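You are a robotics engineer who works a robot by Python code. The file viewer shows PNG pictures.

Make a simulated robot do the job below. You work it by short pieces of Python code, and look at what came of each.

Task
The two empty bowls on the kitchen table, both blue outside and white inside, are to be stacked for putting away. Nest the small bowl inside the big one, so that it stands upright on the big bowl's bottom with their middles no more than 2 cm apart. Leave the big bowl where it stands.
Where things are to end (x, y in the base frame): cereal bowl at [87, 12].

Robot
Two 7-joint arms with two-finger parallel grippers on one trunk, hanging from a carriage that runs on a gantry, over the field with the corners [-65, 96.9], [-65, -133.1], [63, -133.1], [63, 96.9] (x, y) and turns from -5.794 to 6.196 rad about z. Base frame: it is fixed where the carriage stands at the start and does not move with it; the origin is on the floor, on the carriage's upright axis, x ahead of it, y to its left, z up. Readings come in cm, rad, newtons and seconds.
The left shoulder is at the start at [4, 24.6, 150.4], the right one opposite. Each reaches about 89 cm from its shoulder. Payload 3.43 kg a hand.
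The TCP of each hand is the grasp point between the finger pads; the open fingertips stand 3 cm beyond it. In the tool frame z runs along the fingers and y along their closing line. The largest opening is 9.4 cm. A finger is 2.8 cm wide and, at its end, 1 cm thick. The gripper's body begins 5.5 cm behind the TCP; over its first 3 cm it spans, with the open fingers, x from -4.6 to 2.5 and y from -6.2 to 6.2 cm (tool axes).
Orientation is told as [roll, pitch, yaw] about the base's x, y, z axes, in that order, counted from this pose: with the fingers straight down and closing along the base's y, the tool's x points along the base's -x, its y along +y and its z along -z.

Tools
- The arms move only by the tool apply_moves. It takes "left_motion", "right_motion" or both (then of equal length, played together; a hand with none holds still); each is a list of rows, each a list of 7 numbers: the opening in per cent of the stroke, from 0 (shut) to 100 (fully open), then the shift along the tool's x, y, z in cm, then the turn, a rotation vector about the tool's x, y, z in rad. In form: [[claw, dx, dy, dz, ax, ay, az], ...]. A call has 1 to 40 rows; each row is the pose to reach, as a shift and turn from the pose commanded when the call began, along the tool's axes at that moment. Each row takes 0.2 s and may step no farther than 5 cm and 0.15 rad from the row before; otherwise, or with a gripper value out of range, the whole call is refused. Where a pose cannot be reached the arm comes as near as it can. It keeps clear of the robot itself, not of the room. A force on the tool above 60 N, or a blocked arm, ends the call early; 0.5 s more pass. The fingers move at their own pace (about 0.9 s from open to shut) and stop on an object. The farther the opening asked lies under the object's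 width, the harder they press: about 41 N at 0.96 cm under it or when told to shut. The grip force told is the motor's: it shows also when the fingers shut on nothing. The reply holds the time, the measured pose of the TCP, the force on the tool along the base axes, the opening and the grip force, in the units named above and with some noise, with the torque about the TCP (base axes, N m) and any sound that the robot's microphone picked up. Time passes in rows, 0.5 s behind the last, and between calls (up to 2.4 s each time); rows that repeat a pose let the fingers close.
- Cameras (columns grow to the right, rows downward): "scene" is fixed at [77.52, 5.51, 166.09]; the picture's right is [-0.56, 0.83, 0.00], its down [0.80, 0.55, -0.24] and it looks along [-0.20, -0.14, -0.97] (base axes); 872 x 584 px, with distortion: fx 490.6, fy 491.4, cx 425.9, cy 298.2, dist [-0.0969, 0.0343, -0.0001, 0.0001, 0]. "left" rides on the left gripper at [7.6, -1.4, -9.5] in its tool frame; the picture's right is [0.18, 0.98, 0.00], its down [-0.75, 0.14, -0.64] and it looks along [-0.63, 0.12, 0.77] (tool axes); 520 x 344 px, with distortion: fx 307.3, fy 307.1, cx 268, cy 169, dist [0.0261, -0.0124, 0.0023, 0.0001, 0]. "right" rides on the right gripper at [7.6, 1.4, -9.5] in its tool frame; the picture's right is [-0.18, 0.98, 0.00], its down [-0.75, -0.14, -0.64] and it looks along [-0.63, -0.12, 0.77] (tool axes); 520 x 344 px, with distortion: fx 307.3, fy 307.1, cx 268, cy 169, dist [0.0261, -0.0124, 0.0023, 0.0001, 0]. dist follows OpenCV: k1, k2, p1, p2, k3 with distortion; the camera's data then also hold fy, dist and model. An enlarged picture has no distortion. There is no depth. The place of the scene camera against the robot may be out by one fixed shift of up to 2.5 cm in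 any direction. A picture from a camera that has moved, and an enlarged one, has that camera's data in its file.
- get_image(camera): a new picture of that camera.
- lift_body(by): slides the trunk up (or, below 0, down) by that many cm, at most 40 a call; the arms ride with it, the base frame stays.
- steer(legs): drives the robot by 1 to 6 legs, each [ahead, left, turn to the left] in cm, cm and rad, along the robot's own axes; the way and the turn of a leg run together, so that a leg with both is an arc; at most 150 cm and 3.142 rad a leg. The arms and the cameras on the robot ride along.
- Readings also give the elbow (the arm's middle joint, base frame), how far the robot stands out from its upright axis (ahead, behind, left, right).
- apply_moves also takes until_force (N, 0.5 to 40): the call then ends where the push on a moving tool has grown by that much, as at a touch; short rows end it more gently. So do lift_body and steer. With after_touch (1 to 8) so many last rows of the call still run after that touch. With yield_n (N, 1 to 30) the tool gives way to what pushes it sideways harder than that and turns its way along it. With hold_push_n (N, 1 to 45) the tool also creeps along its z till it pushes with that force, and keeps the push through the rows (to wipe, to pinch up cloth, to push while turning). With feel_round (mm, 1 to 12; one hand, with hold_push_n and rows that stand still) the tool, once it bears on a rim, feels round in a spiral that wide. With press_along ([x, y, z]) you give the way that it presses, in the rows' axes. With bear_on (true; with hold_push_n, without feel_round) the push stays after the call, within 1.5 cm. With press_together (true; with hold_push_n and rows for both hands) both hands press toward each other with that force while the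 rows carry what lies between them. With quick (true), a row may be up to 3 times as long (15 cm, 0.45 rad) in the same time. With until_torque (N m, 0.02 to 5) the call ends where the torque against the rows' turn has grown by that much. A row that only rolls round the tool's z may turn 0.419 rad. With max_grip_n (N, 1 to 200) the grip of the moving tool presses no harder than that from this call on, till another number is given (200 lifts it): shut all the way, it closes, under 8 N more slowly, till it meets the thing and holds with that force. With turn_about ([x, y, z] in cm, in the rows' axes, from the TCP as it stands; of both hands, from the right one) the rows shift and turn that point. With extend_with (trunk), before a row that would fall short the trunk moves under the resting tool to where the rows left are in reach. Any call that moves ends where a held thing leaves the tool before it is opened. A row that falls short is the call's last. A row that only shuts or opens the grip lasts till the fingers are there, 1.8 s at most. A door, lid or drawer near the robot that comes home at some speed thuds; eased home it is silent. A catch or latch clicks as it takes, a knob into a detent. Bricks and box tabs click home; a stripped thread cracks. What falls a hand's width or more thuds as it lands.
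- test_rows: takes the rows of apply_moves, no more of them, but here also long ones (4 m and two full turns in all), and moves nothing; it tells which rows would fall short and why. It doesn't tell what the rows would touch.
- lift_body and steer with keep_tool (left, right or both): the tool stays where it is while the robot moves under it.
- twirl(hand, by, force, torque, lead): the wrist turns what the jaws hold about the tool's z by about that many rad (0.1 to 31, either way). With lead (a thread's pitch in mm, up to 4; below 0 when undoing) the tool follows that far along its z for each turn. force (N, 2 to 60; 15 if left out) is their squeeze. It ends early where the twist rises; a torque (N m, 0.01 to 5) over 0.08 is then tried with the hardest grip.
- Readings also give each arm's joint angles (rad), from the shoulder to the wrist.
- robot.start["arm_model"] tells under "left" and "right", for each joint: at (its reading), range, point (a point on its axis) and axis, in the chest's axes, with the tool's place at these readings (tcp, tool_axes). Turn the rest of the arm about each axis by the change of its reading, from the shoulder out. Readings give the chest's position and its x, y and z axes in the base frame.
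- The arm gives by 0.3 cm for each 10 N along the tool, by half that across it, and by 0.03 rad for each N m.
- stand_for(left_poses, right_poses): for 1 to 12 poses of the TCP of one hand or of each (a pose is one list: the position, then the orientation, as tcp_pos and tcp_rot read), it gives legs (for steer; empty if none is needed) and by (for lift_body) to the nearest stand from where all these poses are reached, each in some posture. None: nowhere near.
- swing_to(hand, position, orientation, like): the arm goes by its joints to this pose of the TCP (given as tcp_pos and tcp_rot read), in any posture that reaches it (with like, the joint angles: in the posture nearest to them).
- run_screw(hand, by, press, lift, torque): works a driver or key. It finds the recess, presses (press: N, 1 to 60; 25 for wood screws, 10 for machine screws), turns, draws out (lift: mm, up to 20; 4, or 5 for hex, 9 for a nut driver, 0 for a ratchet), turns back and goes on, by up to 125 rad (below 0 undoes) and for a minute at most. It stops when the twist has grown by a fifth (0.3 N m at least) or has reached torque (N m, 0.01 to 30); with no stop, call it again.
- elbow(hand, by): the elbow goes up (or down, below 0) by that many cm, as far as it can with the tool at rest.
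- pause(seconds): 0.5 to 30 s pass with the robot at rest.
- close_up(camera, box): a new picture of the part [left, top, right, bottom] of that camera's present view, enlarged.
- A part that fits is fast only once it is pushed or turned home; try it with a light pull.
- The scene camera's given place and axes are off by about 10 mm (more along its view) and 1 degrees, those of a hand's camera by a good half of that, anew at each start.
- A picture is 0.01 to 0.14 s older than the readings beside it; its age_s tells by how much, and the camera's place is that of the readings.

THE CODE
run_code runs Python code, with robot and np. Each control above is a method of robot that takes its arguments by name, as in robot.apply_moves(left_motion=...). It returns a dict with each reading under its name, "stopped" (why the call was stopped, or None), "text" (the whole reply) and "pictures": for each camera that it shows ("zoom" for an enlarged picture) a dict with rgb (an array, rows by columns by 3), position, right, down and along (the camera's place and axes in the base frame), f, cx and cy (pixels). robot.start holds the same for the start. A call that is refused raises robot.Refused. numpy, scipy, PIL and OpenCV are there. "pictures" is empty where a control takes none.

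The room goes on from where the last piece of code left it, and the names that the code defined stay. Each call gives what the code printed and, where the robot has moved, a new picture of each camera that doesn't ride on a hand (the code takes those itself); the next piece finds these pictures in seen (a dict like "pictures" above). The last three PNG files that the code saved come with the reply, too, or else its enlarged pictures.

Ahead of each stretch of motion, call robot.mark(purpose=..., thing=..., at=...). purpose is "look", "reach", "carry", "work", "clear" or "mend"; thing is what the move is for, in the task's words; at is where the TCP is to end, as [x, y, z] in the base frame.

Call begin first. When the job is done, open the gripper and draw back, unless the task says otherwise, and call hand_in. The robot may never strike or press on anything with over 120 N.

Request:
begin()

```text
The code runs in /workdir/runs/start0.
t: 0.0
left_tcp_pos: [46.61, 16.98, 102.36]
left_tcp_rot: [0.002, 0.0, -0.001]
left_contact_force: [-0.5, 0.1, 0.0]
left_ft_torque: [-0.04, 0.01, 0.0]
left_grip_width: 9.4
left_gripper_force: 0.0
left_joint angles: [0.122, -0.014, -0.192, 1.651, 0.049, -1.775, 0.145]
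left_elbow: [11.58, 23.61, 117.16]
right_tcp_pos: [41.61, -20.46, 100.13]
right_tcp_rot: [-0.001, 0.0, 0.0]
right_contact_force: [0.0, 0.6, 0.0]
right_ft_torque: [0.0, 0.02, 0.01]
right_grip_width: 9.38
right_gripper_force: 0.1
right_joint angles: [-0.042, 0.012, -0.124, 1.775, 0.042, -1.731, 0.084]
right_elbow: [5.8, -24.62, 116.59]
trunk travel left (down, up): [-73.7, 4.4]
robot x, y, heading: [0.08, 0.08, -0.001]
stands out: [51.2, 9.4, 30.4, 30.5]
chest position: [0.01, -0.04, 150.4]
chest axes: [[1.0, 0.0, 0.0], [0.0, 1.0, 0.0], [0.0, 0.0, 1.0]]
at 0 s; pictures: scene
```

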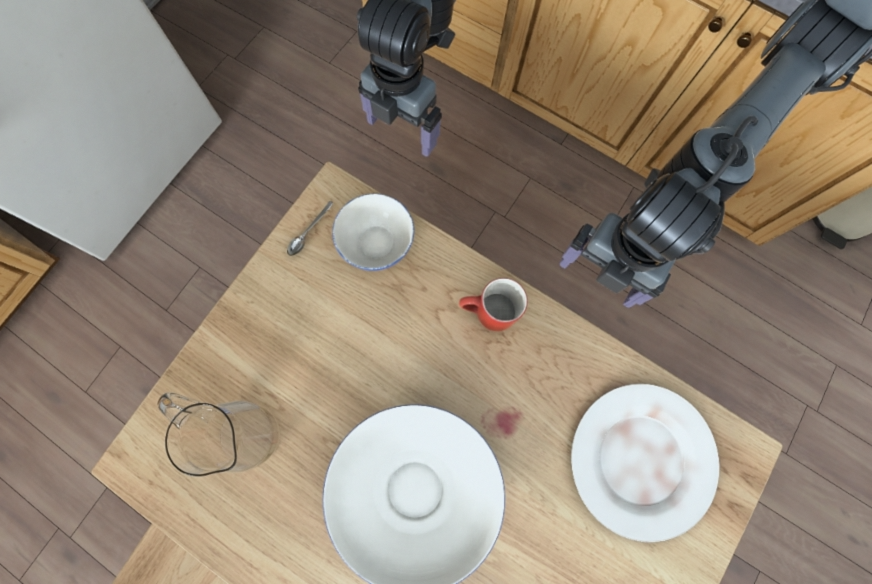

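```python
from PIL import Image
import cv2
print(robot.start.keys())
s=robot.start['pictures']['scene']
print({k:v for k,v in s.items() if k!='rgb'})
print(robot.start['arm_model'])
z1=robot.close_up(camera='scene',box=[310,175,440,290])
print(z1['text']); 
zs=z1['pictures']['zoom']; print({k:v for k,v in zs.items() if k!='rgb'},zs['rgb'].shape)
Image.fromarray(zs['rgb']).save('zs.png')
pl=robot.get_image(camera='left')['pictures']['left']
pr=robot.get_image(camera='right')['pictures']['right']
print({k:v for k,v in pl.items() if k!='rgb'})
print({k:v for k,v in pr.items() if k!='rgb'})
Image.fromarray(np.hstack([pl['rgb'],pr['rgb']])).save('hands.png')
zb=robot.close_up(camera='scene',box=[300,384,530,584])['pictures']['zoom']
Image.fromarray(zb['rgb']).save('zb.png')
```

```text
dict_keys(['stopped', 'text', 't', 'left_tcp_pos', 'left_tcp_rot', 'left_contact_force', 'left_ft_torque', 'left_grip_width', 'left_gripper_force', 'left_joint angles', 'left_elbow', 'right_tcp_pos', 'right_tcp_rot', 'right_contact_force', 'right_ft_torque', 'right_grip_width', 'right_gripper_force', 'right_joint angles', 'right_elbow', 'trunk travel left (down, up)', 'robot x, y, heading', 'stands out', 'chest position', 'chest axes', 'pictures', 'arm_model'])
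{'position': array([ 77.52,   5.51, 166.09]), 'right': array([-0.565 ,  0.8251,  0.    ]), 'down': array([ 0.8   ,  0.5478, -0.2449]), 'along': array([-0.202 , -0.1383, -0.9696]), 'f': 490.6, 'cx': 425.9, 'cy': 298.2, 'fy': 491.4, 'dist': array([-0.0969,  0.0343, -0.0001,  0.0001,  0.    ]), 'model': 'radial', 'age_s': 0.045}
{'left': {'at': [0.12287, -0.01379, -0.19181, 1.65178, 0.04869, -1.77517, 0.14451], 'range': [[-1.15192, 2.96706], [-0.40143, 2.56563], [-2.56563, 2.56563], [0.03491, 2.51327], [-1.46608, 1.46608], [-2.00713, 2.00713], [-3.00197, 3.00197]], 'point': [[4.0, 17.32, 0.0], [4.0, 24.62, 0.0], [5.24, 24.48, -10.08], [11.19, 23.55, -33.24], [39.02, 18.11, -30.56], [46.59, 17.01, -28.97], [46.59, 17.01, -34.47]], 'axis': [[0.0, -1.0, 0.0], [0.9925, 0.0, 0.1225], [-0.1225, 0.0138, 0.9924], [-0.1909, -0.9816, -0.0099], [-0.2009, 0.0292, 0.9792], [-0.1439, -0.9896, 0.0], [-0.0001, 0.0, 1.0]], 'slides': [False, False, False, False, False, False, False], 'tcp': [46.59, 17.01, -47.97], 'tool_axes': [[-1.0, -0.0001, -0.0001], [-0.0001, 1.0, 0.0], [0.0001, 0.0, -1.0]]}, 'right': {'at': [-0.04206, 0.01204, -0.12462, 1.77483, 0.04189, -1.73189, 0.0836], 'range': [[-1.15192, 2.96706], [-0.40143, 2.56563], [-2.56563, 2.56563], [0.03491, 2.51327], [-1.46608, 1.46608], [-2.00713, 2.00713], [-3.00197, 3.00197]], 'point': [[4.0, -17.32, 0.0], [4.0, -24.62, 0.0], [3.57, -24.74, -10.15], [5.68, -24.64, -33.98], [33.89, -21.08, -32.53], [41.58, -20.44, -31.28], [41.58, -20.43, -36.78]], 'axis': [[0.0, -1.0, 0.0], [-0.9991, 0.0, 0.042], [-0.042, -0.012, -0.999], [0.1247, -0.9922, 0.0067], [0.1598, 0.0134, -0.9871], [0.0836, -0.9965, 0.0], [0.0, 0.0, -1.0]], 'slides': [False, False, False, False, False, False, False], 'tcp': [41.58, -20.43, -50.28], 'tool_axes': [[-1.0, 0.0, 0.0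], [0.0, 1.0, 0.0], [0.0, 0.0, -1.0]]}}
5.02 times; it has an f, cx and cy of its own
{'position': array([ 77.52,   5.51, 166.09]), 'right': array([-0.565 ,  0.8251,  0.    ]), 'down': array([ 0.8   ,  0.5478, -0.2449]), 'along': array([-0.202 , -0.1383, -0.9696]), 'f': 2462.7, 'cx': 694.5, 'cy': 624.3, 'age_s': 0.045} (583, 872, 3)
{'position': array([ 39.01,  15.44, 111.83]), 'right': array([-0.185 ,  0.9828,  0.    ]), 'down': array([0.754 , 0.1419, 0.6413]), 'along': array([ 0.6303,  0.1186, -0.7673]), 'f': 307.3, 'cx': 268.0, 'cy': 169.0, 'fy': 307.1, 'dist': array([ 0.0261, -0.0124,  0.0023,  0.0001,  0.    ]), 'model': 'radial', 'age_s': 0.044}
{'position': array([ 33.93, -18.87, 109.84]), 'right': array([ 1.841e-01,  9.829e-01, -2.000e-04]), 'down': array([ 0.7532, -0.141 ,  0.6425]), 'along': array([ 0.6315, -0.1184, -0.7663]), 'f': 307.3, 'cx': 268.0, 'cy': 169.0, 'fy': 307.1, 'dist': array([ 0.0261, -0.0124,  0.0023,  0.0001,  0.    ]), 'model': 'radial', 'age_s': 0.052}
at 0 s; pictures: zs.png, hands.png, zb.png
```

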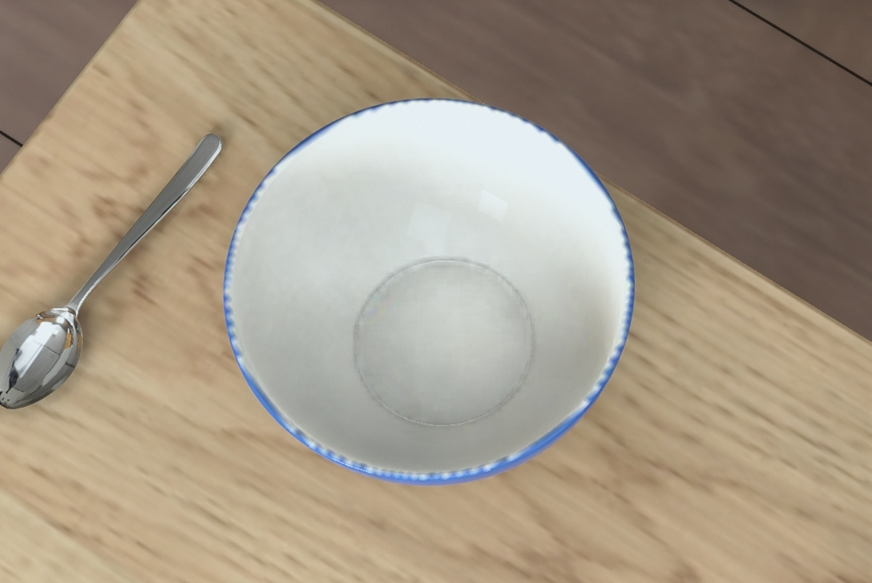

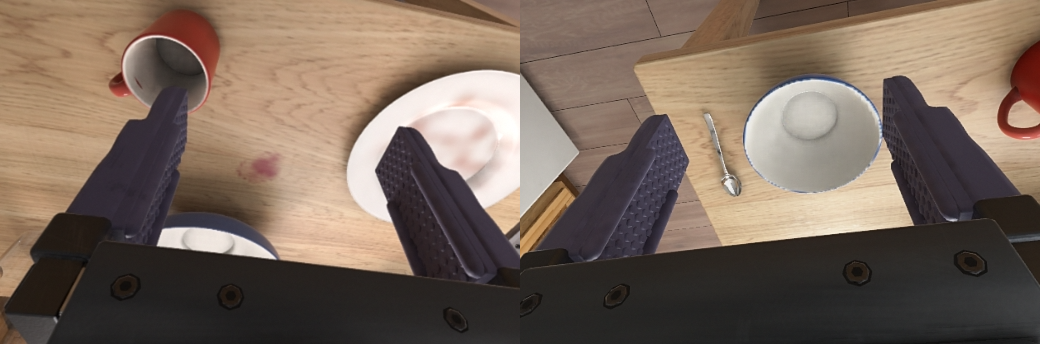

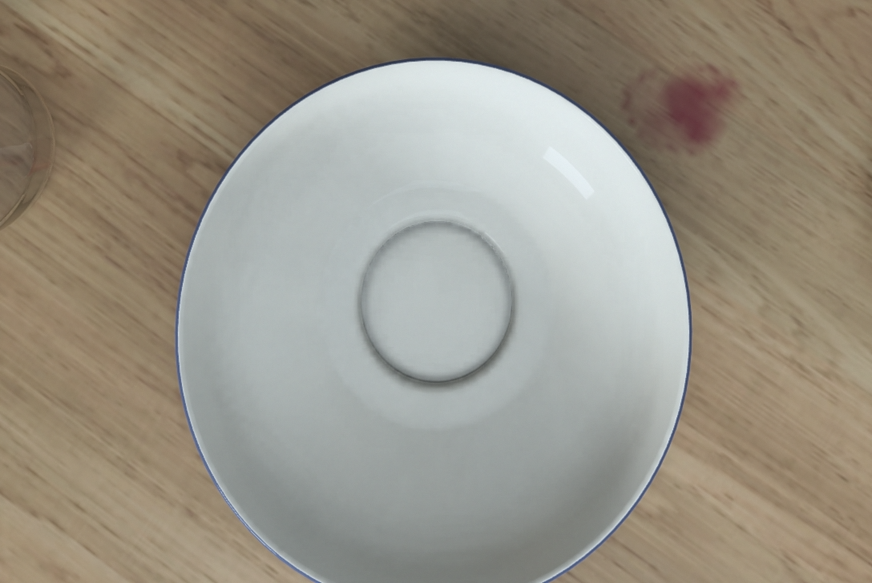

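```python
zr=robot.close_up(camera='right',box=[200,60,400,205])['pictures']['zoom']
print({k:v for k,v in zr.items() if k!='rgb'},zr['rgb'].shape)
Image.fromarray(zr['rgb']).save('zr.png')
zl=robot.close_up(camera='left',box=[140,190,300,280])['pictures']['zoom']
print({k:v for k,v in zl.items() if k!='rgb'},zl['rgb'].shape)
Image.fromarray(zl['rgb']).save('zl.png')
print({k:v for k,v in zb.items() if k!='rgb'},zb['rgb'].shape)
Image.fromarray(cv2.resize(pr['rgb'],None,fx=2,fy=2,interpolation=cv2.INTER_CUBIC)).save('pr2.png')
```

```text
{'position': array([ 33.93, -18.87, 109.84]), 'right': array([ 1.841e-01,  9.829e-01, -2.000e-04]), 'down': array([ 0.7532, -0.141 ,  0.6425]), 'along': array([ 0.6315, -0.1184, -0.7663]), 'f': 734.8, 'cx': 184.0, 'cy': 260.5, 'age_s': 0.052} (347, 520, 3)
{'position': array([ 39.01,  15.44, 111.83]), 'right': array([-0.185 ,  0.9828,  0.    ]), 'down': array([0.754 , 0.1419, 0.6413]), 'along': array([ 0.6303,  0.1186, -0.7673]), 'f': 1002.4, 'cx': 415.6, 'cy': -40.9, 'age_s': 0.044} (347, 520, 3)
{'position': array([ 77.52,   5.51, 166.09]), 'right': array([-0.565 ,  0.8251,  0.    ]), 'down': array([ 0.8   ,  0.5478, -0.2449]), 'along': array([-0.202 , -0.1383, -0.9696]), 'f': 1362.8, 'cx': 467.6, 'cy': -238.8, 'age_s': 0.045} (583, 872, 3)
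at 0 s; pictures: zr.png, zl.png, pr2.png
```

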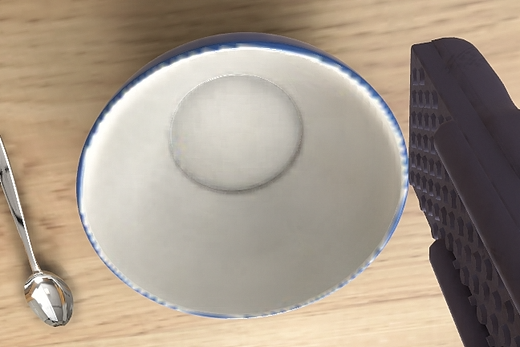

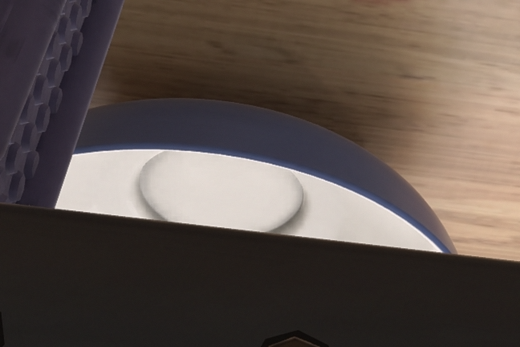

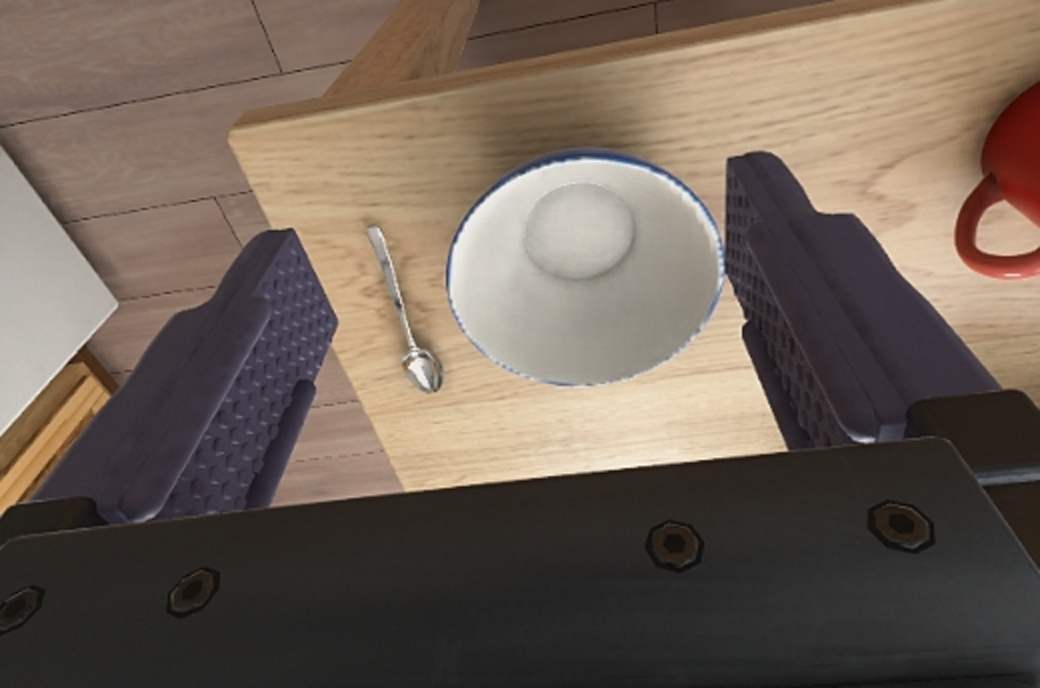

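```python
from scipy.optimize import least_squares
from scipy.spatial.transform import Rotation as Rot
def ray(p,u,v):
    if 'dist' in p:
        K=np.array([[p['f'],0,p['cx']],[0,p.get('fy',p['f']),p['cy']],[0,0,1]])
        x,y=cv2.undistortPoints(np.array([[[u,v]]],float),K,np.array(p['dist']))[0,0]
    else:
        x=(u-p['cx'])/p['f'];y=(v-p['cy'])/p['f']
    d=p['right']*x+p['down']*y+p['along']
    return np.array(p['position']),d/np.linalg.norm(d)
def onz(p,u,v,z):
    o,d=ray(p,u,v);return o+d*(z-o[2])/d[2]
def proj(p,P):
    P=np.atleast_2d(P)-p['position']
    x=P@p['right']/(P@p['along']);y=P@p['down']/(P@p['along'])
    if 'dist' in p:
        k1,k2,p1,p2,k3=p['dist'];r2=x*x+y*y;k=1+k1*r2+k2*r2*r2
        x,y=x*k+2*p1*x*y+p2*(r2+2*x*x),y*k+p1*(r2+2*y*y)+2*p2*x*y
    return np.c_[x*p['f']+p['cx'],y*p.get('fy',p['f'])+p['cy']]
def tri(*obs):
    A=np.zeros((3,3));b=np.zeros(3);R=[]
    for p,u,v in obs:
        o,d=ray(p,u,v);M=np.eye(3)-np.outer(d,d);A+=M;b+=M@o;R.append((o,M))
    X=np.linalg.solve(A,b)
    return X.round(2),[round(float(np.linalg.norm(M@(X-o))),2) for o,M in R]
print('corner',tri((s,328,162),(pr,115,68)))
print('spoon handle end',tri((zs,213,136),(pr,186.5,113.5)))
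print('spoon tip',tri((zs,8,407),(zr,57,325)))
print('bottom center',tri((zs,444,342),(zr,236,133)))
print('stain',tri((s,507,421),(pl,264,166)))
print('big bottom',tri((zb,437,301),(zl,222,192)))
def fitc(obs,x0):
    def res(x):
        r=[]
        for p,pts in obs:
            for u,v in pts:
                P=onz(p,u,v,x[2]); r.append(np.hypot(P[0]-x[0],P[1]-x[1])-x[3])
        return r
    o=least_squares(res,x0);return o.x.round(2),np.std(o.fun).round(3)
def fitz(p,pts,z):
    P=np.array([onz(p,u,v,z) for u,v in pts])
    o=least_squares(lambda x:np.hypot(P[:,0]-x[0],P[:,1]-x[1])-x[2],[*P.mean(0)[:2],5]);return o.x.round(2),np.std(o.fun).round(3)
rs=[(430,98),(224,290),(634,285),(290,151),(570,150),(430,479),(262,403),(590,402),(340,462),(520,456)]
rr=[(77,195),(240,41),(409,175),(240,318),(125,83),(350,70),(130,285),(360,272)]
print(fitc([(zs,rs),(zr,rr)],[58,-20,82,7]))
for z in (78,80,82,84):print(z,fitz(zs,rs,z),fitz(zr,rr,z))
rb=[(435,58),(176,340),(691,335),(250,143),(620,143),(250,532),(610,535),(328,582),(542,582)]
rl=[(75,152),(150,148),(220,153),(300,169),(380,201),(445,249)]
print(fitc([(zb,rb),(zl,rl)],[87,12,85,14]))
for z in (82,84,86,88):print(z,fitz(zb,rb,z),fitz(zl,rl,z))
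```

```text
corner (array([ 45.24, -41.26,  72.35]), [0.82, 0.82])
spoon handle end (array([ 52.48, -34.39,  73.68]), [0.97, 0.97])
spoon tip (array([ 66.51, -33.96,  75.27]), [0.41, 0.41])
bottom center (array([ 54.51, -20.84,  75.48]), [1.09, 1.09])
stain (array([69.1 , 19.1 , 74.43]), [1.37, 1.37])
big bottom (array([88.51, 11.91, 75.27]), [1.28, 1.28])
(array([ 54.39, -20.98,  81.51,   7.64]), np.float64(0.744))
78 (array([ 53.87, -23.01,   7.79]), np.float64(0.034)) (array([ 56.55, -20.04,   8.72]), np.float64(0.054))
80 (array([ 54.4 , -22.36,   7.61]), np.float64(0.033)) (array([ 55.13, -19.97,   8.17]), np.float64(0.051))
82 (array([ 54.94, -21.71,   7.44]), np.float64(0.033)) (array([ 53.71, -19.89,   7.62]), np.float64(0.047))
84 (array([ 55.48, -21.07,   7.26]), np.float64(0.032)) (array([ 52.29, -19.82,   7.08]), np.float64(0.044))
(array([88.29, 11.09, 83.96, 14.54]), np.float64(0.634))
82 (array([88.57, 10.71, 14.81]), np.float64(0.08)) (array([92.76, 12.92, 16.12]), np.float64(0.028))
84 (array([88.31, 10.59, 14.46]), np.float64(0.078)) (array([89.16, 13.09, 15.04]), np.float64(0.026))
86 (array([88.05, 10.46, 14.11]), np.float64(0.076)) (array([85.55, 13.26, 13.96]), np.float64(0.024))
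88 (array([87.78, 10.34, 13.76]), np.float64(0.074)) (array([81.95, 13.43, 12.88]), np.float64(0.022))
at 0 s; pictures: none, as the robot has not moved
```

```python
zf1=robot.close_up(camera='scene',box=[330,70,480,170])['pictures']['zoom']
zf2=robot.close_up(camera='scene',box=[540,215,690,315])['pictures']['zoom']
zm=robot.close_up(camera='scene',box=[430,260,580,360])['pictures']['zoom']
Image.fromarray(zf1['rgb']).save('zf1.png');Image.fromarray(zf2['rgb']).save('zf2.png')
Image.fromarray(np.vstack([cv2.resize(zm['rgb'],(872,583)),np.pad(cv2.resize(pl['rgb'][:,:436],None,fx=2,fy=2,interpolation=cv2.INTER_CUBIC),0)])).save('zm.png')
```

```text
at 0 s; pictures: zf1.png, zf2.png, zm.png
```

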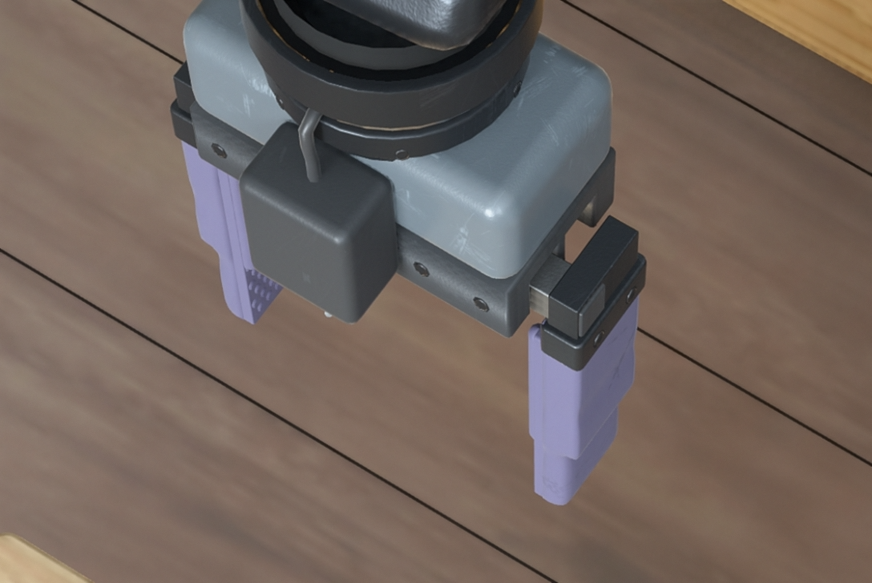

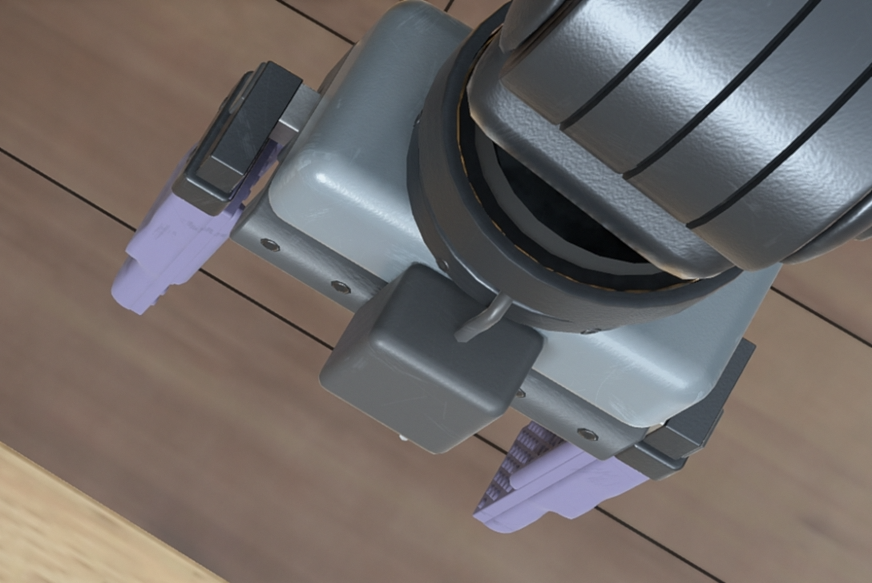

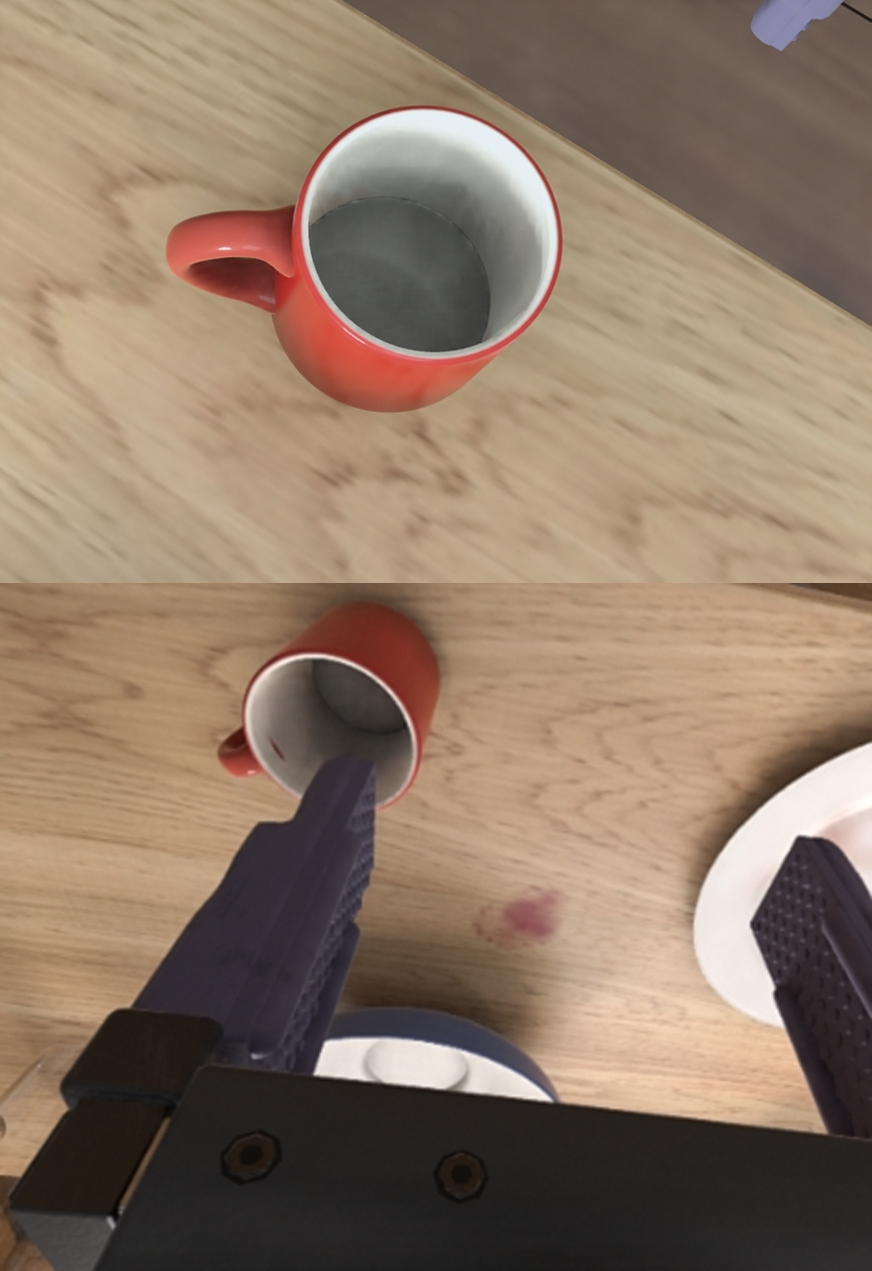

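```python
def adj(p,c):
    q=dict(p);R=Rot.from_rotvec(c[3:]).as_matrix()
    q['position']=p['position']+c[:3]
    for k in('right','down','along'):q[k]=R@p[k]
    return q
known=[(0,zf1,(43.0,-25.15,97.13),(254,324)),(0,zf1,(43.0,-15.75,97.13),(536,492)),(0,zf2,(48.0,21.7,99.4),(472,516)),(0,zf2,(48.0,12.3,99.4),(140,315)),
(1,pr,(40.2,-25.15,97.13),(146.5,114)),(1,pr,(43.0,-25.15,97.13),(169,160)),(1,zr,(40.2,-15.75,97.13),(412,44)),(1,zr,(43.0,-15.75,97.13),(409,178)),
(2,pl,(45.2,21.7,99.4),(399,126.5)),(2,pl,(48.0,21.7,99.4),(375.5,170)),(2,pl,(45.2,12.3,99.4),(187.5,90))]
for c,p,P,uv in known: print(proj(p,np.array(P)).round(1),uv,(onz(p,*uv,P[2])-P).round(2))
shared=[[(0,s,328,162),(1,pr,115,68)],[(0,zs,213,136),(1,pr,186.5,113.5)],[(0,zs,8,407),(1,zr,57,325)],[(0,zb,697,103),(2,pl,266,166)]]
bs=[(444,257),(354,342),(535,342),(444,427)]
br=[(236,74),(169,133),(303,133),(236,191)]
ms=[(425,105),(292,235),(563,235),(425,362)]
ml=[(160,(650-583)/2),(121.5,(715-583)/2),(211,(750-583)/2),(135,(663-583)/2),(200,(798-583)/2)]
bb=[(437,221),(360,302),(514,302),(437,382)]
bl=[(140,187),(303,197),(165,221),(280,227),(160,153)]
circ=[[(0,zs,rs),(1,zr,rr)],[(0,zs,bs),(1,zr,br)],[(0,zb,rb),(2,zl,rl)],[(0,zb,bb),(2,zl,bl)],[(0,zm,ms),(2,pl,ml)]]
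def res(x):
    C=x[:18].reshape(3,6);P=x[18:30].reshape(4,3);K=x[30:].reshape(-1,4);r=[]
    r+=list(C[0,:3]/1.6)+list(C[0,3:]/0.012)
    for i in(1,2):r+=list(C[i,:3]/0.4)+list(C[i,3:]/0.007)
    for c,p,X,uv in known:
        o,d=ray(adj(p,C[c]),*uv);r+=list(np.cross(d,np.array(X)-o)/0.15)
    for X,ob in zip(P,shared):
        for c,p,u,v in ob:
            o,d=ray(adj(p,C[c]),u,v);r+=list(np.cross(d,X-o)/0.25)
    r.append((P[0,2]-P[3,2])/0.2)
    for k,ob in zip(K,circ):
        for c,p,pts in ob:
            q=adj(p,C[c])
            for u,v in pts:
                X=onz(q,u,v,k[2]);r.append((np.hypot(*(X[:2]-k[:2]))-k[3])/0.1)
    return np.array(r)
x0=np.r_[np.zeros(18),45,-41,74,52,-34,75,66,-34,75,69,19,74, 54,-20,82,7.5, 54,-20,75,3.3, 87,12,84,14.5, 87,12,75,4.5, 54,6,84,4]
o=least_squares(res,x0);x=o.x;C=x[:18].reshape(3,6)
np.set_printoptions(suppress=True)
print(C.round(3));print(x[18:30].reshape(4,3).round(2));print(x[30:].reshape(-1,4).round(2));print(np.sqrt(np.mean(o.fun**2)))
sd=np.sqrt(np.diag(np.linalg.inv(o.jac.T@o.jac)));print(sd[30:].reshape(-1,4).round(2))
```

```text
[[352.6 336.8]] (254, 324) [ 1.26 -2.56  0.  ]
[[626.  504.3]] (536, 492) [ 1.11 -2.29  0.  ]
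[[559.1 544.2]] (472, 516) [ 0.6  -2.15  0.  ]
[[233.7 341.8]] (140, 315) [ 0.74 -2.34  0.  ]
[[161.  114.6]] (146.5, 114) [-0.15 -0.65  0.  ]
[[182.5 160.5]] (169, 160) [-0.16 -0.68  0.  ]
[[416.8  46.4]] (412, 44) [-0.06 -0.09  0.  ]
[[414.6 174.1]] (409, 178) [ 0.07 -0.11  0.  ]
[[376.8 116.6]] (399, 126.5) [0.31 1.24 0.  ]
[[354.7 163.2]] (375.5, 170) [0.23 1.24 0.  ]
[[168.2  80.7]] (187.5, 90) [0.28 0.81 0.  ]
[[-0.808  1.574 -0.1    0.003  0.    -0.017]
 [ 0.463  0.247 -0.556  0.001  0.004  0.006]
 [-0.153 -0.974 -0.257 -0.001 -0.002 -0.   ]]
[[ 44.56 -38.11  75.18]
 [ 51.46 -32.16  75.41]
 [ 65.14 -32.11  76.19]
 [ 68.39  19.65  75.17]]
[[ 53.67 -19.48  81.89   7.45]
 [ 53.71 -19.42  76.22   3.46]
 [ 87.5   12.2   84.5   14.36]
 [ 87.54  12.21  75.94   4.68]
 [ 52.33   7.41  84.31   4.  ]]
0.5333429914073317
[[0.12 0.12 0.22 0.04]
 [0.15 0.14 0.29 0.04]
 [0.29 0.16 0.31 0.12]
 [0.34 0.17 0.5  0.05]
 [0.11 0.1  0.28 0.04]]
at 0 s; pictures: none, as the robot has not moved
```

```python
R0=np.diag([-1.,1,-1])
def Rof(rpy):return Rot.from_euler('xyz',rpy).as_matrix()@R0
def rpyof(R):return Rot.from_matrix(R@R0.T).as_euler('xyz')
def pose(r):return np.array(r['right_tcp_pos'],float),Rof(r['right_tcp_rot'])
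def mkrows(p0,Ra,pts):
    return [[float(g),*map(float,Ra.T@(p-p0)),*map(float,Rot.from_matrix(Ra.T@R).as_rotvec())] for g,p,R in pts]
def path(p0,Ra,ctrl,Rb,g0,g1,n):
    from math import comb
    P=[p0]+list(ctrl);m=len(P)-1;w=Rot.from_matrix(Ra.T@Rb).as_rotvec();out=[]
    for i in range(1,n+1):
        t=i/n;t=t*t*(3-2*t)
        p=sum(comb(m,k)*t**k*(1-t)**(m-k)*P[k] for k in range(m+1))
        out.append((g0+(g1-g0)*t,p,Ra@Rot.from_rotvec(w*t).as_matrix()))
    return out
psi=np.radians(40);tilt=np.radians(14.5)
u=np.array([-np.sin(psi),-np.cos(psi),0]);Z=np.array([0,0,1.])
tz=-np.cos(tilt)*Z-np.sin(tilt)*u;ty=-np.cos(tilt)*u+np.sin(tilt)*Z
Rg=np.c_[np.cross(ty,tz),ty,tz]
small=np.array([53.67,-19.48,81.9]);big=np.array([87.45,12.2,84.5])
G=small+7.22*u;pre=G-6.5*tz
p0,Ra=pose(robot.start)
rows=mkrows(p0,Ra,path(p0,Ra,[pre-5*tz,pre],Rg,100,48,10))
print(G,pre,rpyof(Rg))
print(robot.test_rows(right_motion=rows+mkrows(p0,Ra,[(48,G,Rg),(48,G+14*Z,Rg)]))['text'])
PL=np.r_[big[:2],82.6]+7.22*u
print(robot.stand_for(right_poses=[[*PL,*rpyof(Rg)],[*(PL+13*Z),*rpyof(Rg)]])['text'])
```

```text
[ 49.02907346 -25.01084088  81.9       ] [ 47.98295589 -26.25755525  88.19295966] [ 0.25307274  0.         -0.6981317 ]
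every row is in reach
legs: [[30.0, 15.0, 0.0]]
by: -20.0
at 0 s; pictures: scene
```

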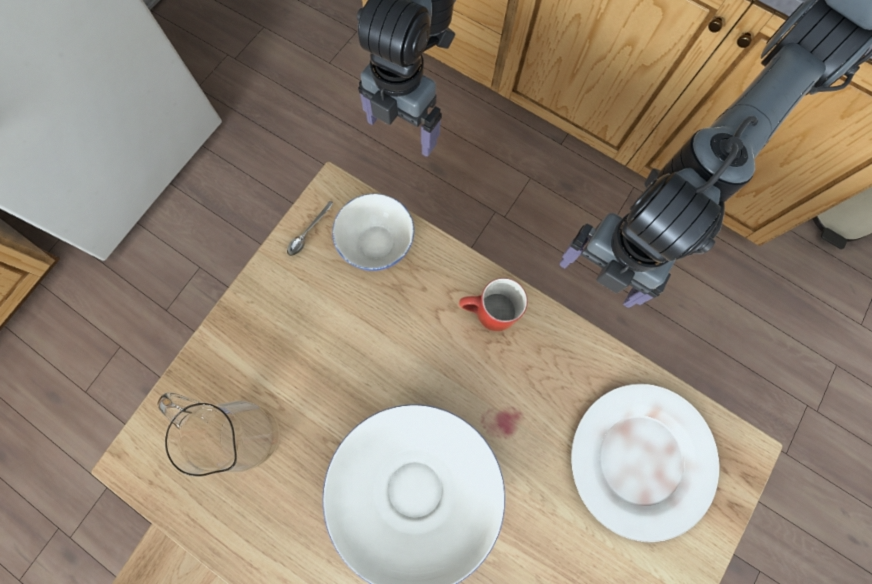

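```python
robot.mark(purpose='reach',thing='small bowl',at=[float(v) for v in G])
r=robot.apply_moves(right_motion=rows)
print(r['text'])
p2=robot.get_image(camera='right')['pictures']['right']
print({k:v for k,v in p2.items() if k!='rgb'})
Image.fromarray(cv2.resize(p2['rgb'],None,fx=2,fy=2,interpolation=cv2.INTER_CUBIC)).save('p2.png')
```

```text
t: 3.0
left_tcp_pos: [46.61, 16.98, 102.35]
left_tcp_rot: [0.002, 0.0, -0.001]
left_contact_force: [0.7, 0.4, -0.3]
left_ft_torque: [0.01, 0.01, 0.0]
left_grip_width: 9.4
left_gripper_force: 0.1
left_joint angles: [0.122, -0.014, -0.192, 1.651, 0.049, -1.775, 0.145]
left_elbow: [11.58, 23.61, 117.16]
right_tcp_pos: [47.9, -26.19, 88.25]
right_tcp_rot: [0.257, 0.0, -0.7]
right_contact_force: [0.3, -0.6, 0.6]
right_ft_torque: [0.0, 0.01, -0.01]
right_grip_width: 4.65
right_gripper_force: 0.1
right_joint angles: [0.145, -0.162, 0.398, 1.262, -0.122, -1.255, 0.429]
right_elbow: [11.86, -20.22, 117.53]
right joints allow a turn about the tool's z of: [0.349, -6.109]
trunk travel left (down, up): [-73.7, 4.4]
robot x, y, heading: [0.08, 0.08, -0.001]
stands out: [51.9, 9.4, 30.4, 35.4]
chest position: [0.01, -0.04, 150.42]
chest axes: [[1.0, 0.0, 0.0], [0.0, 1.0, 0.0], [0.0, 0.0, 1.0]]
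{'position': array([ 41.45, -22.14,  97.83]), 'right': array([0.7518, 0.61  , 0.2505]), 'down': array([ 0.3845, -0.7143,  0.5847]), 'along': array([ 0.5356, -0.3432, -0.7715]), 'f': 307.3, 'cx': 268.0, 'cy': 169.0, 'fy': 307.1, 'dist': array([ 0.0261, -0.0124,  0.0023,  0.0001,  0.    ]), 'model': 'radial', 'age_s': 0.028}
at 3 s; pictures: scene, p2.png
```

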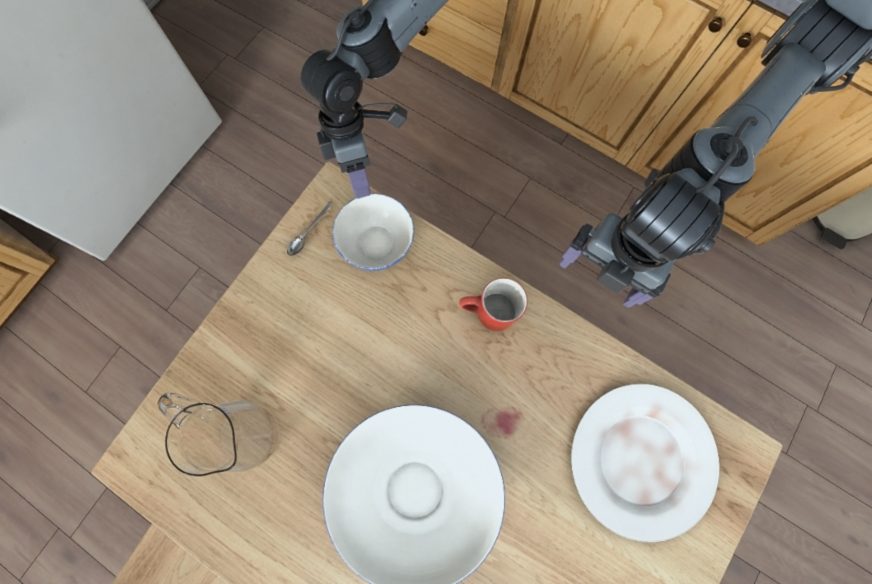

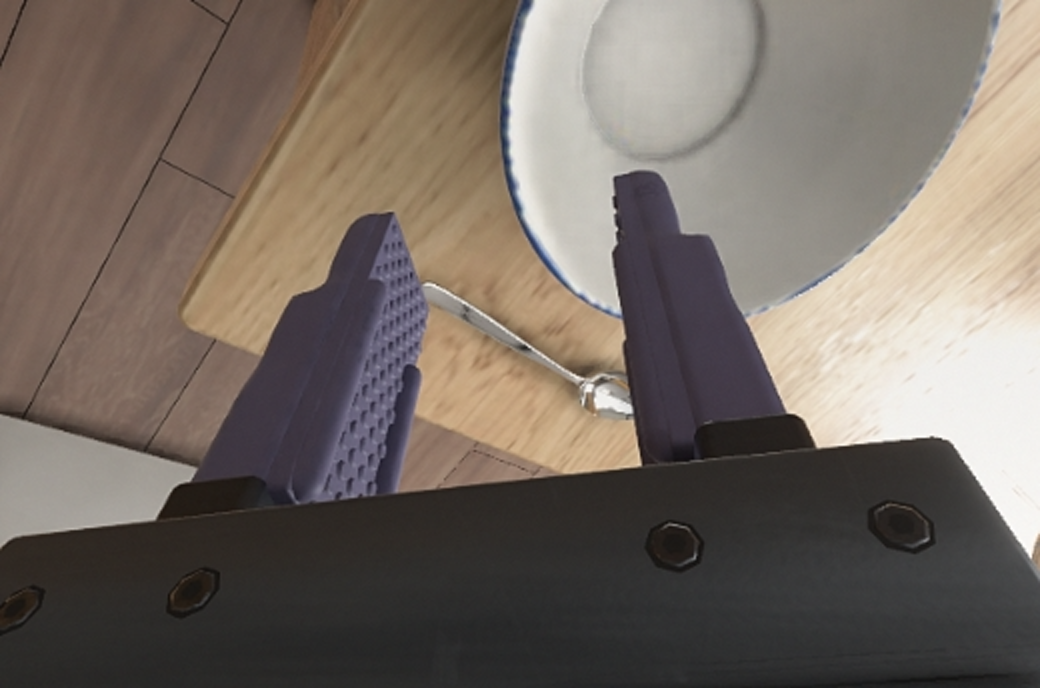

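```python
def hadj(p,r,c=None):
    c=C[1] if c is None else c
    _,R=pose(r);M=R@Rof(robot.start['right_tcp_rot']).T
    return adj(p,np.r_[M@c[:3],M@c[3:]])
def ring(c,rad,n=120):
    a=np.linspace(0,2*np.pi,n);return np.array(c)+rad*np.c_[np.cos(a),np.sin(a),0*a]
r2=r
q=hadj(p2,r2)
im=cv2.resize(p2['rgb'],None,fx=2,fy=2,interpolation=cv2.INTER_CUBIC)
for P in (ring(small,7.45),ring([53.71,-19.42,76.22],3.46),x[18:30].reshape(4,3)[:3],G):
    for a,b in proj(q,P):cv2.circle(im,(int(a*2),int(b*2)),2,(255,0,0),-1)
Image.fromarray(im).save('ov.png')
rr2=[(260,0),(250.5,60),(257,100),(275,135),(308,158.5),(375,158),(420,134),(470,80),(500,10)]
br2=[(304,0),(290,35),(326,80),(382,18),(365,60)]
print(fitz(q,rr2,81.9),fitz(q,br2,76.2))
print(fitc([(q,rr2),(adj(zr,C[1]),rr),(adj(zs,C[0]),rs)],[54,-20,82,7.5]))
print(fitc([(p2,rr2),(zr,rr)],[54,-20,82,7.5]))
```

```text
(array([ 53.44, -19.63,   7.33]), np.float64(0.041)) (array([ 53.56, -19.65,   3.4 ]), np.float64(0.035))
(array([ 53.65, -19.54,  81.72,   7.46]), np.float64(0.088))
(array([ 54.01, -19.83,  81.26,   7.78]), np.float64(0.193))
at 3 s; pictures: ov.png
```

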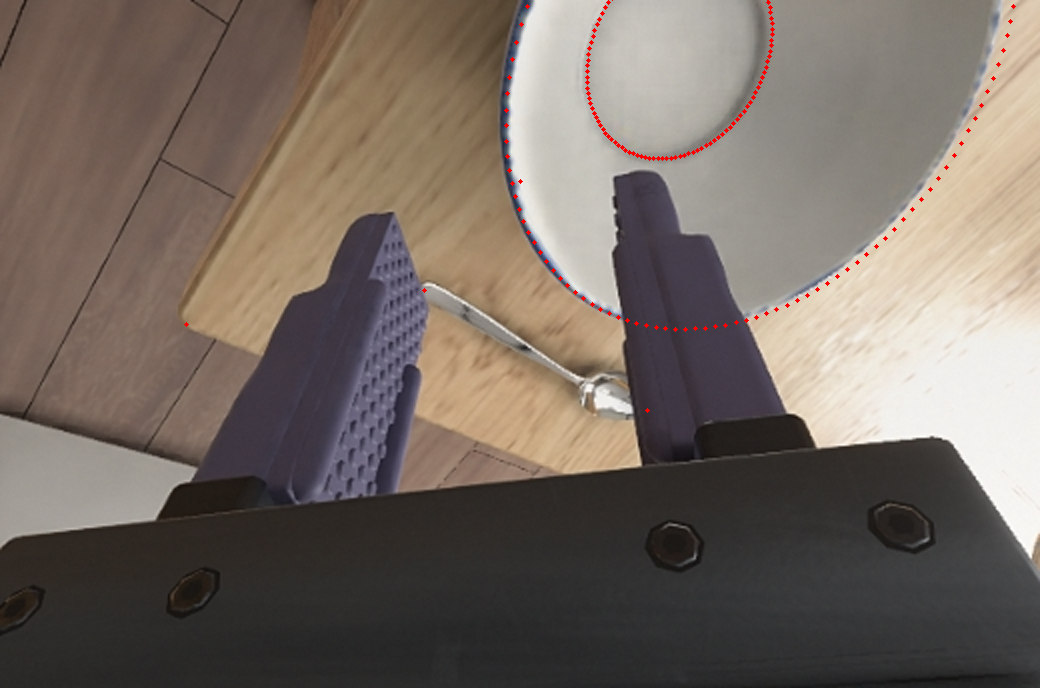

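```python
def show(r):
    for l in r['text'].split('\n'):
        if not l.startswith(('left_','chest axes','stands')):print(l)
small=np.array([53.62,-19.58,81.7]);G=small+7.2*u
pts=path(pre,Rg,[G],Rg,48,40,5)+[(0,G,Rg)]
r=robot.apply_moves(right_motion=mkrows(pre,Rg,pts));show(r);r3=r
p3=robot.get_image(camera='right')['pictures']['right']
Image.fromarray(cv2.resize(p3['rgb'],None,fx=2,fy=2,interpolation=cv2.INTER_CUBIC)).save('p3.png')
zs3=robot.close_up(camera='scene',box=[310,175,440,290])['pictures']['zoom']
Image.fromarray(zs3['rgb']).save('zs3.png')
```

```text
t: 5.3
right_tcp_pos: [48.99, -24.99, 81.62]
right_tcp_rot: [0.257, 0.0, -0.697]
right_contact_force: [0.4, -0.4, -0.3]
right_ft_torque: [-0.05, -0.02, 0.05]
right_grip_width: 1.1
right_gripper_force: 41.0
right_joint angles: [0.257, -0.108, 0.386, 0.911, -0.094, -1.025, 0.417]
right_elbow: [15.45, -21.96, 118.35]
right joints allow a turn about the tool's z of: [0.698, -6.283]
trunk travel left (down, up): [-73.7, 4.4]
robot x, y, heading: [0.08, 0.08, -0.001]
chest position: [-0.0, -0.04, 150.42]
at 5 s; pictures: scene, p3.png, zs3.png
```

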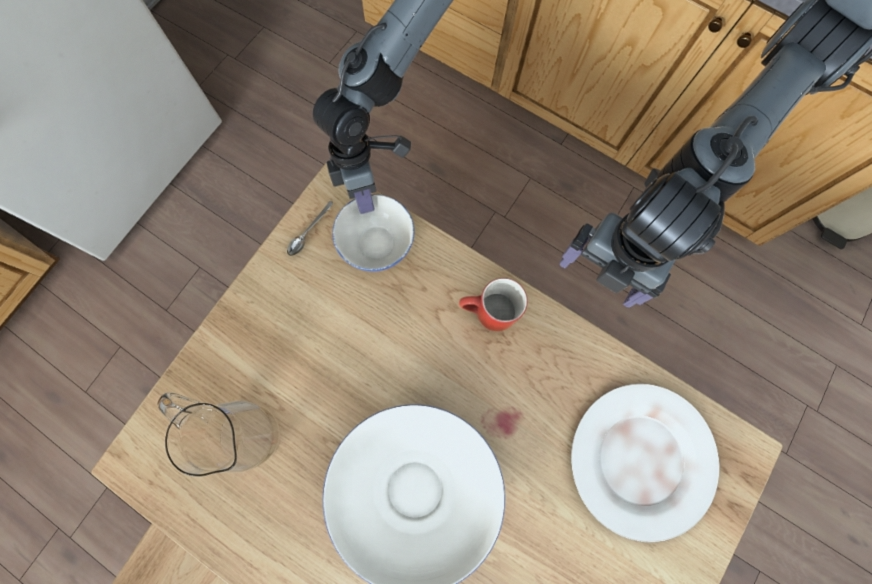

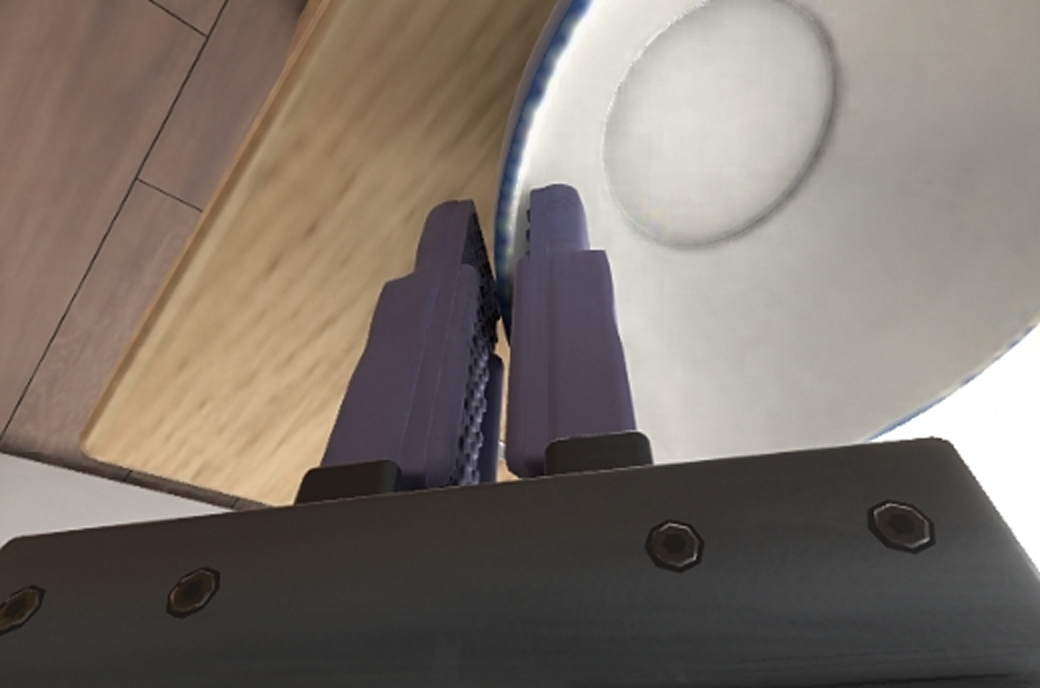

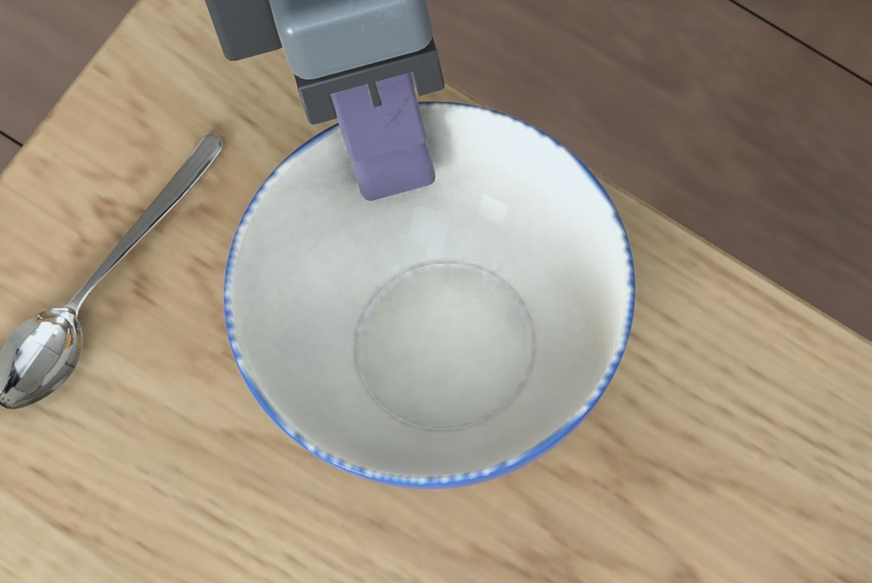

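```python
PL=np.r_[big[:2],82.5]+7.35*u
robot.mark(purpose='carry',thing='small bowl',at=[float(v) for v in PL])
UP=G+14*Z
r=robot.apply_moves(right_motion=mkrows(G,Rg,path(G,Rg,[UP],Rg,0,0,8)));show(r);r4=r
p4=robot.get_image(camera='right')['pictures']['right']
Image.fromarray(cv2.resize(p4['rgb'],None,fx=2,fy=2,interpolation=cv2.INTER_CUBIC)).save('p4.png')
zs4=robot.close_up(camera='scene',box=[300,140,440,260])['pictures']['zoom']
Image.fromarray(zs4['rgb']).save('zs4.png')
```

```text
t: 7.1
right_tcp_pos: [49.05, -25.13, 95.2]
right_tcp_rot: [0.257, 0.004, -0.7]
right_contact_force: [0.0, 0.6, 0.1]
right_ft_torque: [-0.03, -0.03, -0.01]
right_grip_width: 0.03
right_gripper_force: 31.4
right_joint angles: [0.131, -0.197, 0.342, 1.477, -0.084, -1.443, 0.45]
right_elbow: [11.4, -19.1, 117.74]
right joints allow a turn about the tool's z of: [0.175, -6.109]
trunk travel left (down, up): [-73.7, 4.4]
robot x, y, heading: [0.08, 0.08, -0.001]
chest position: [0.01, -0.04, 150.42]
stopped in row 8 (right hand): the held thing left the tool; the commanded pose is now the measured one
at 7 s; pictures: scene, p4.png, zs4.png
```

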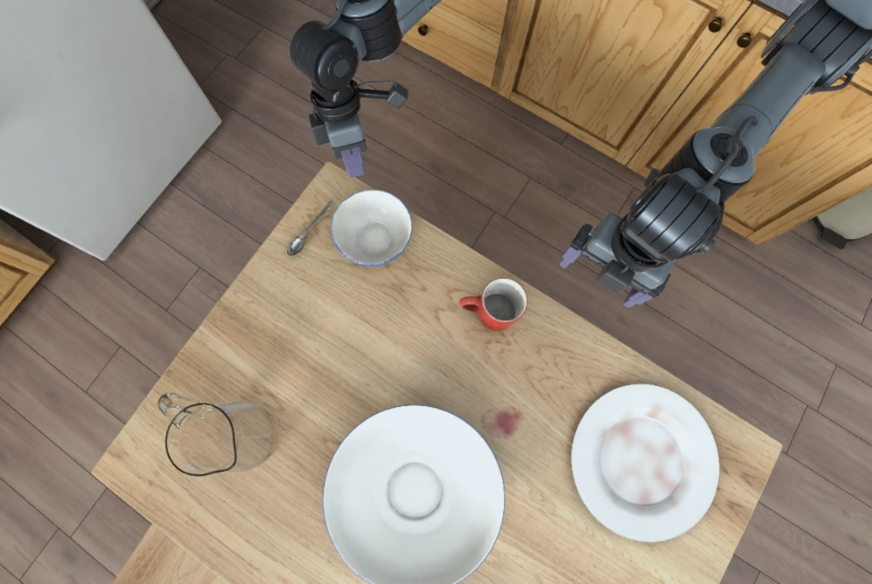

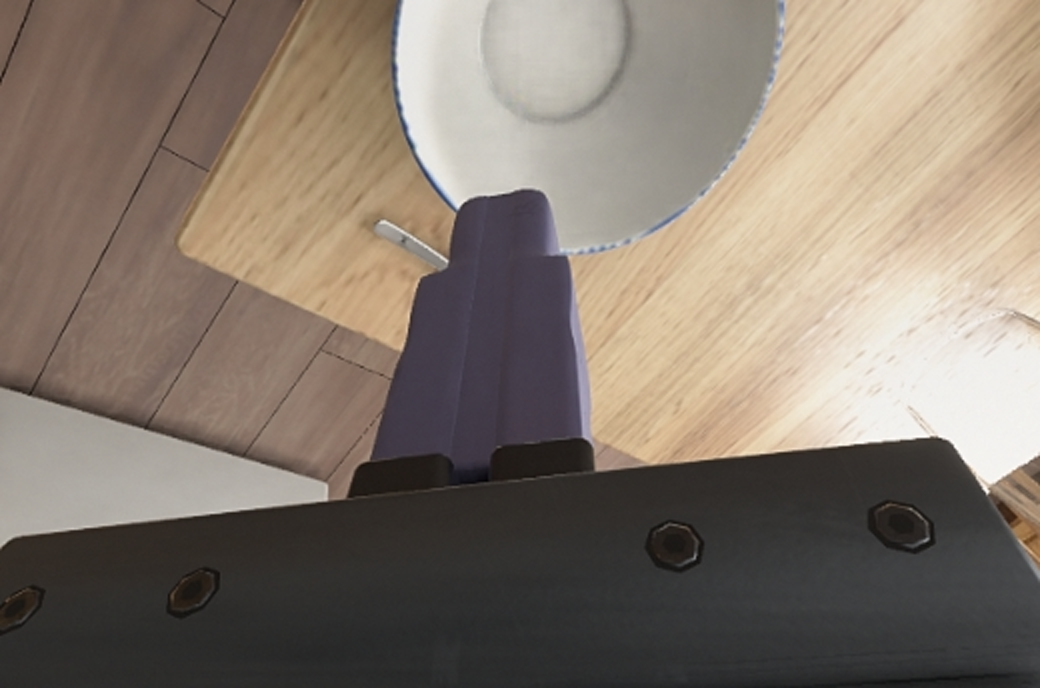

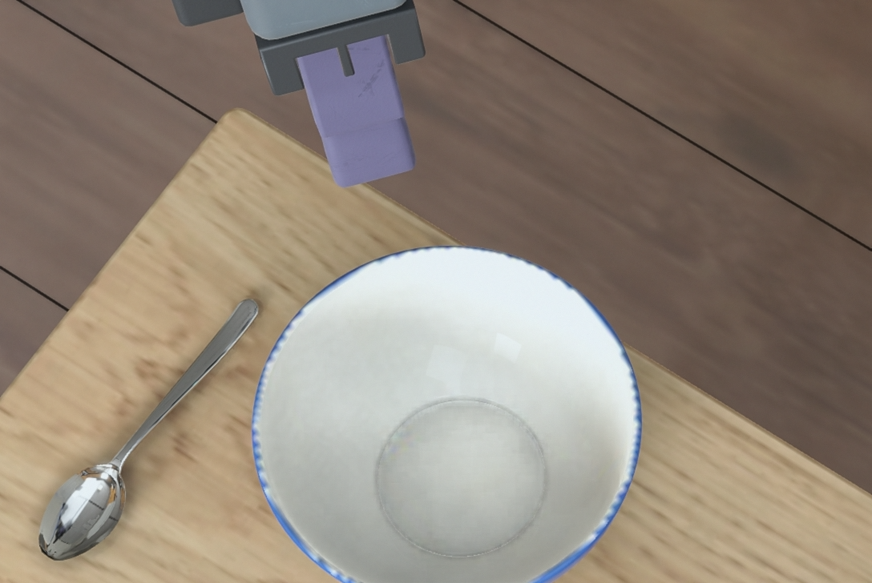

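```python
o5=robot.close_up(camera='scene',box=[310,175,440,290]);zs5=o5['pictures']['zoom']
print(o5.keys())
Image.fromarray(zs5['rgb']).save('zs5.png')
o6=robot.get_image(camera='right');p5=o6['pictures']['right'];print(o6['text'])
Image.fromarray(cv2.resize(p5['rgb'],None,fx=2,fy=2,interpolation=cv2.INTER_CUBIC)).save('p5.png')
Image.fromarray(cv2.resize(p3['rgb'][0:260,150:380],None,fx=4,fy=4,interpolation=cv2.INTER_CUBIC)).save('p3z.png')
def bluepts(p,mask=None,th=35):
    a=p['rgb'].astype(int);m=(a[...,2]-a[...,0]>th)&(a[...,1]>a[...,0]+8)
    if mask is not None:m&=mask
    v,uu=np.nonzero(m);return list(zip(uu,v))
for z_ in (zs,zs5):
    b=bluepts(z_);print(len(b),fitz(adj(z_,C[0]),b[::10],81.7))
```

```text
dict_keys(['stopped', 'text', '5.02 times; it has an f, cx and cy of its own', 'pictures'])
taken
6523 (array([ 53.65, -19.51,   7.39]), np.float64(0.083))
6609 (array([ 53.13, -20.24,   7.39]), np.float64(0.083))
at 7 s; pictures: zs5.png, p5.png, p3z.png
```

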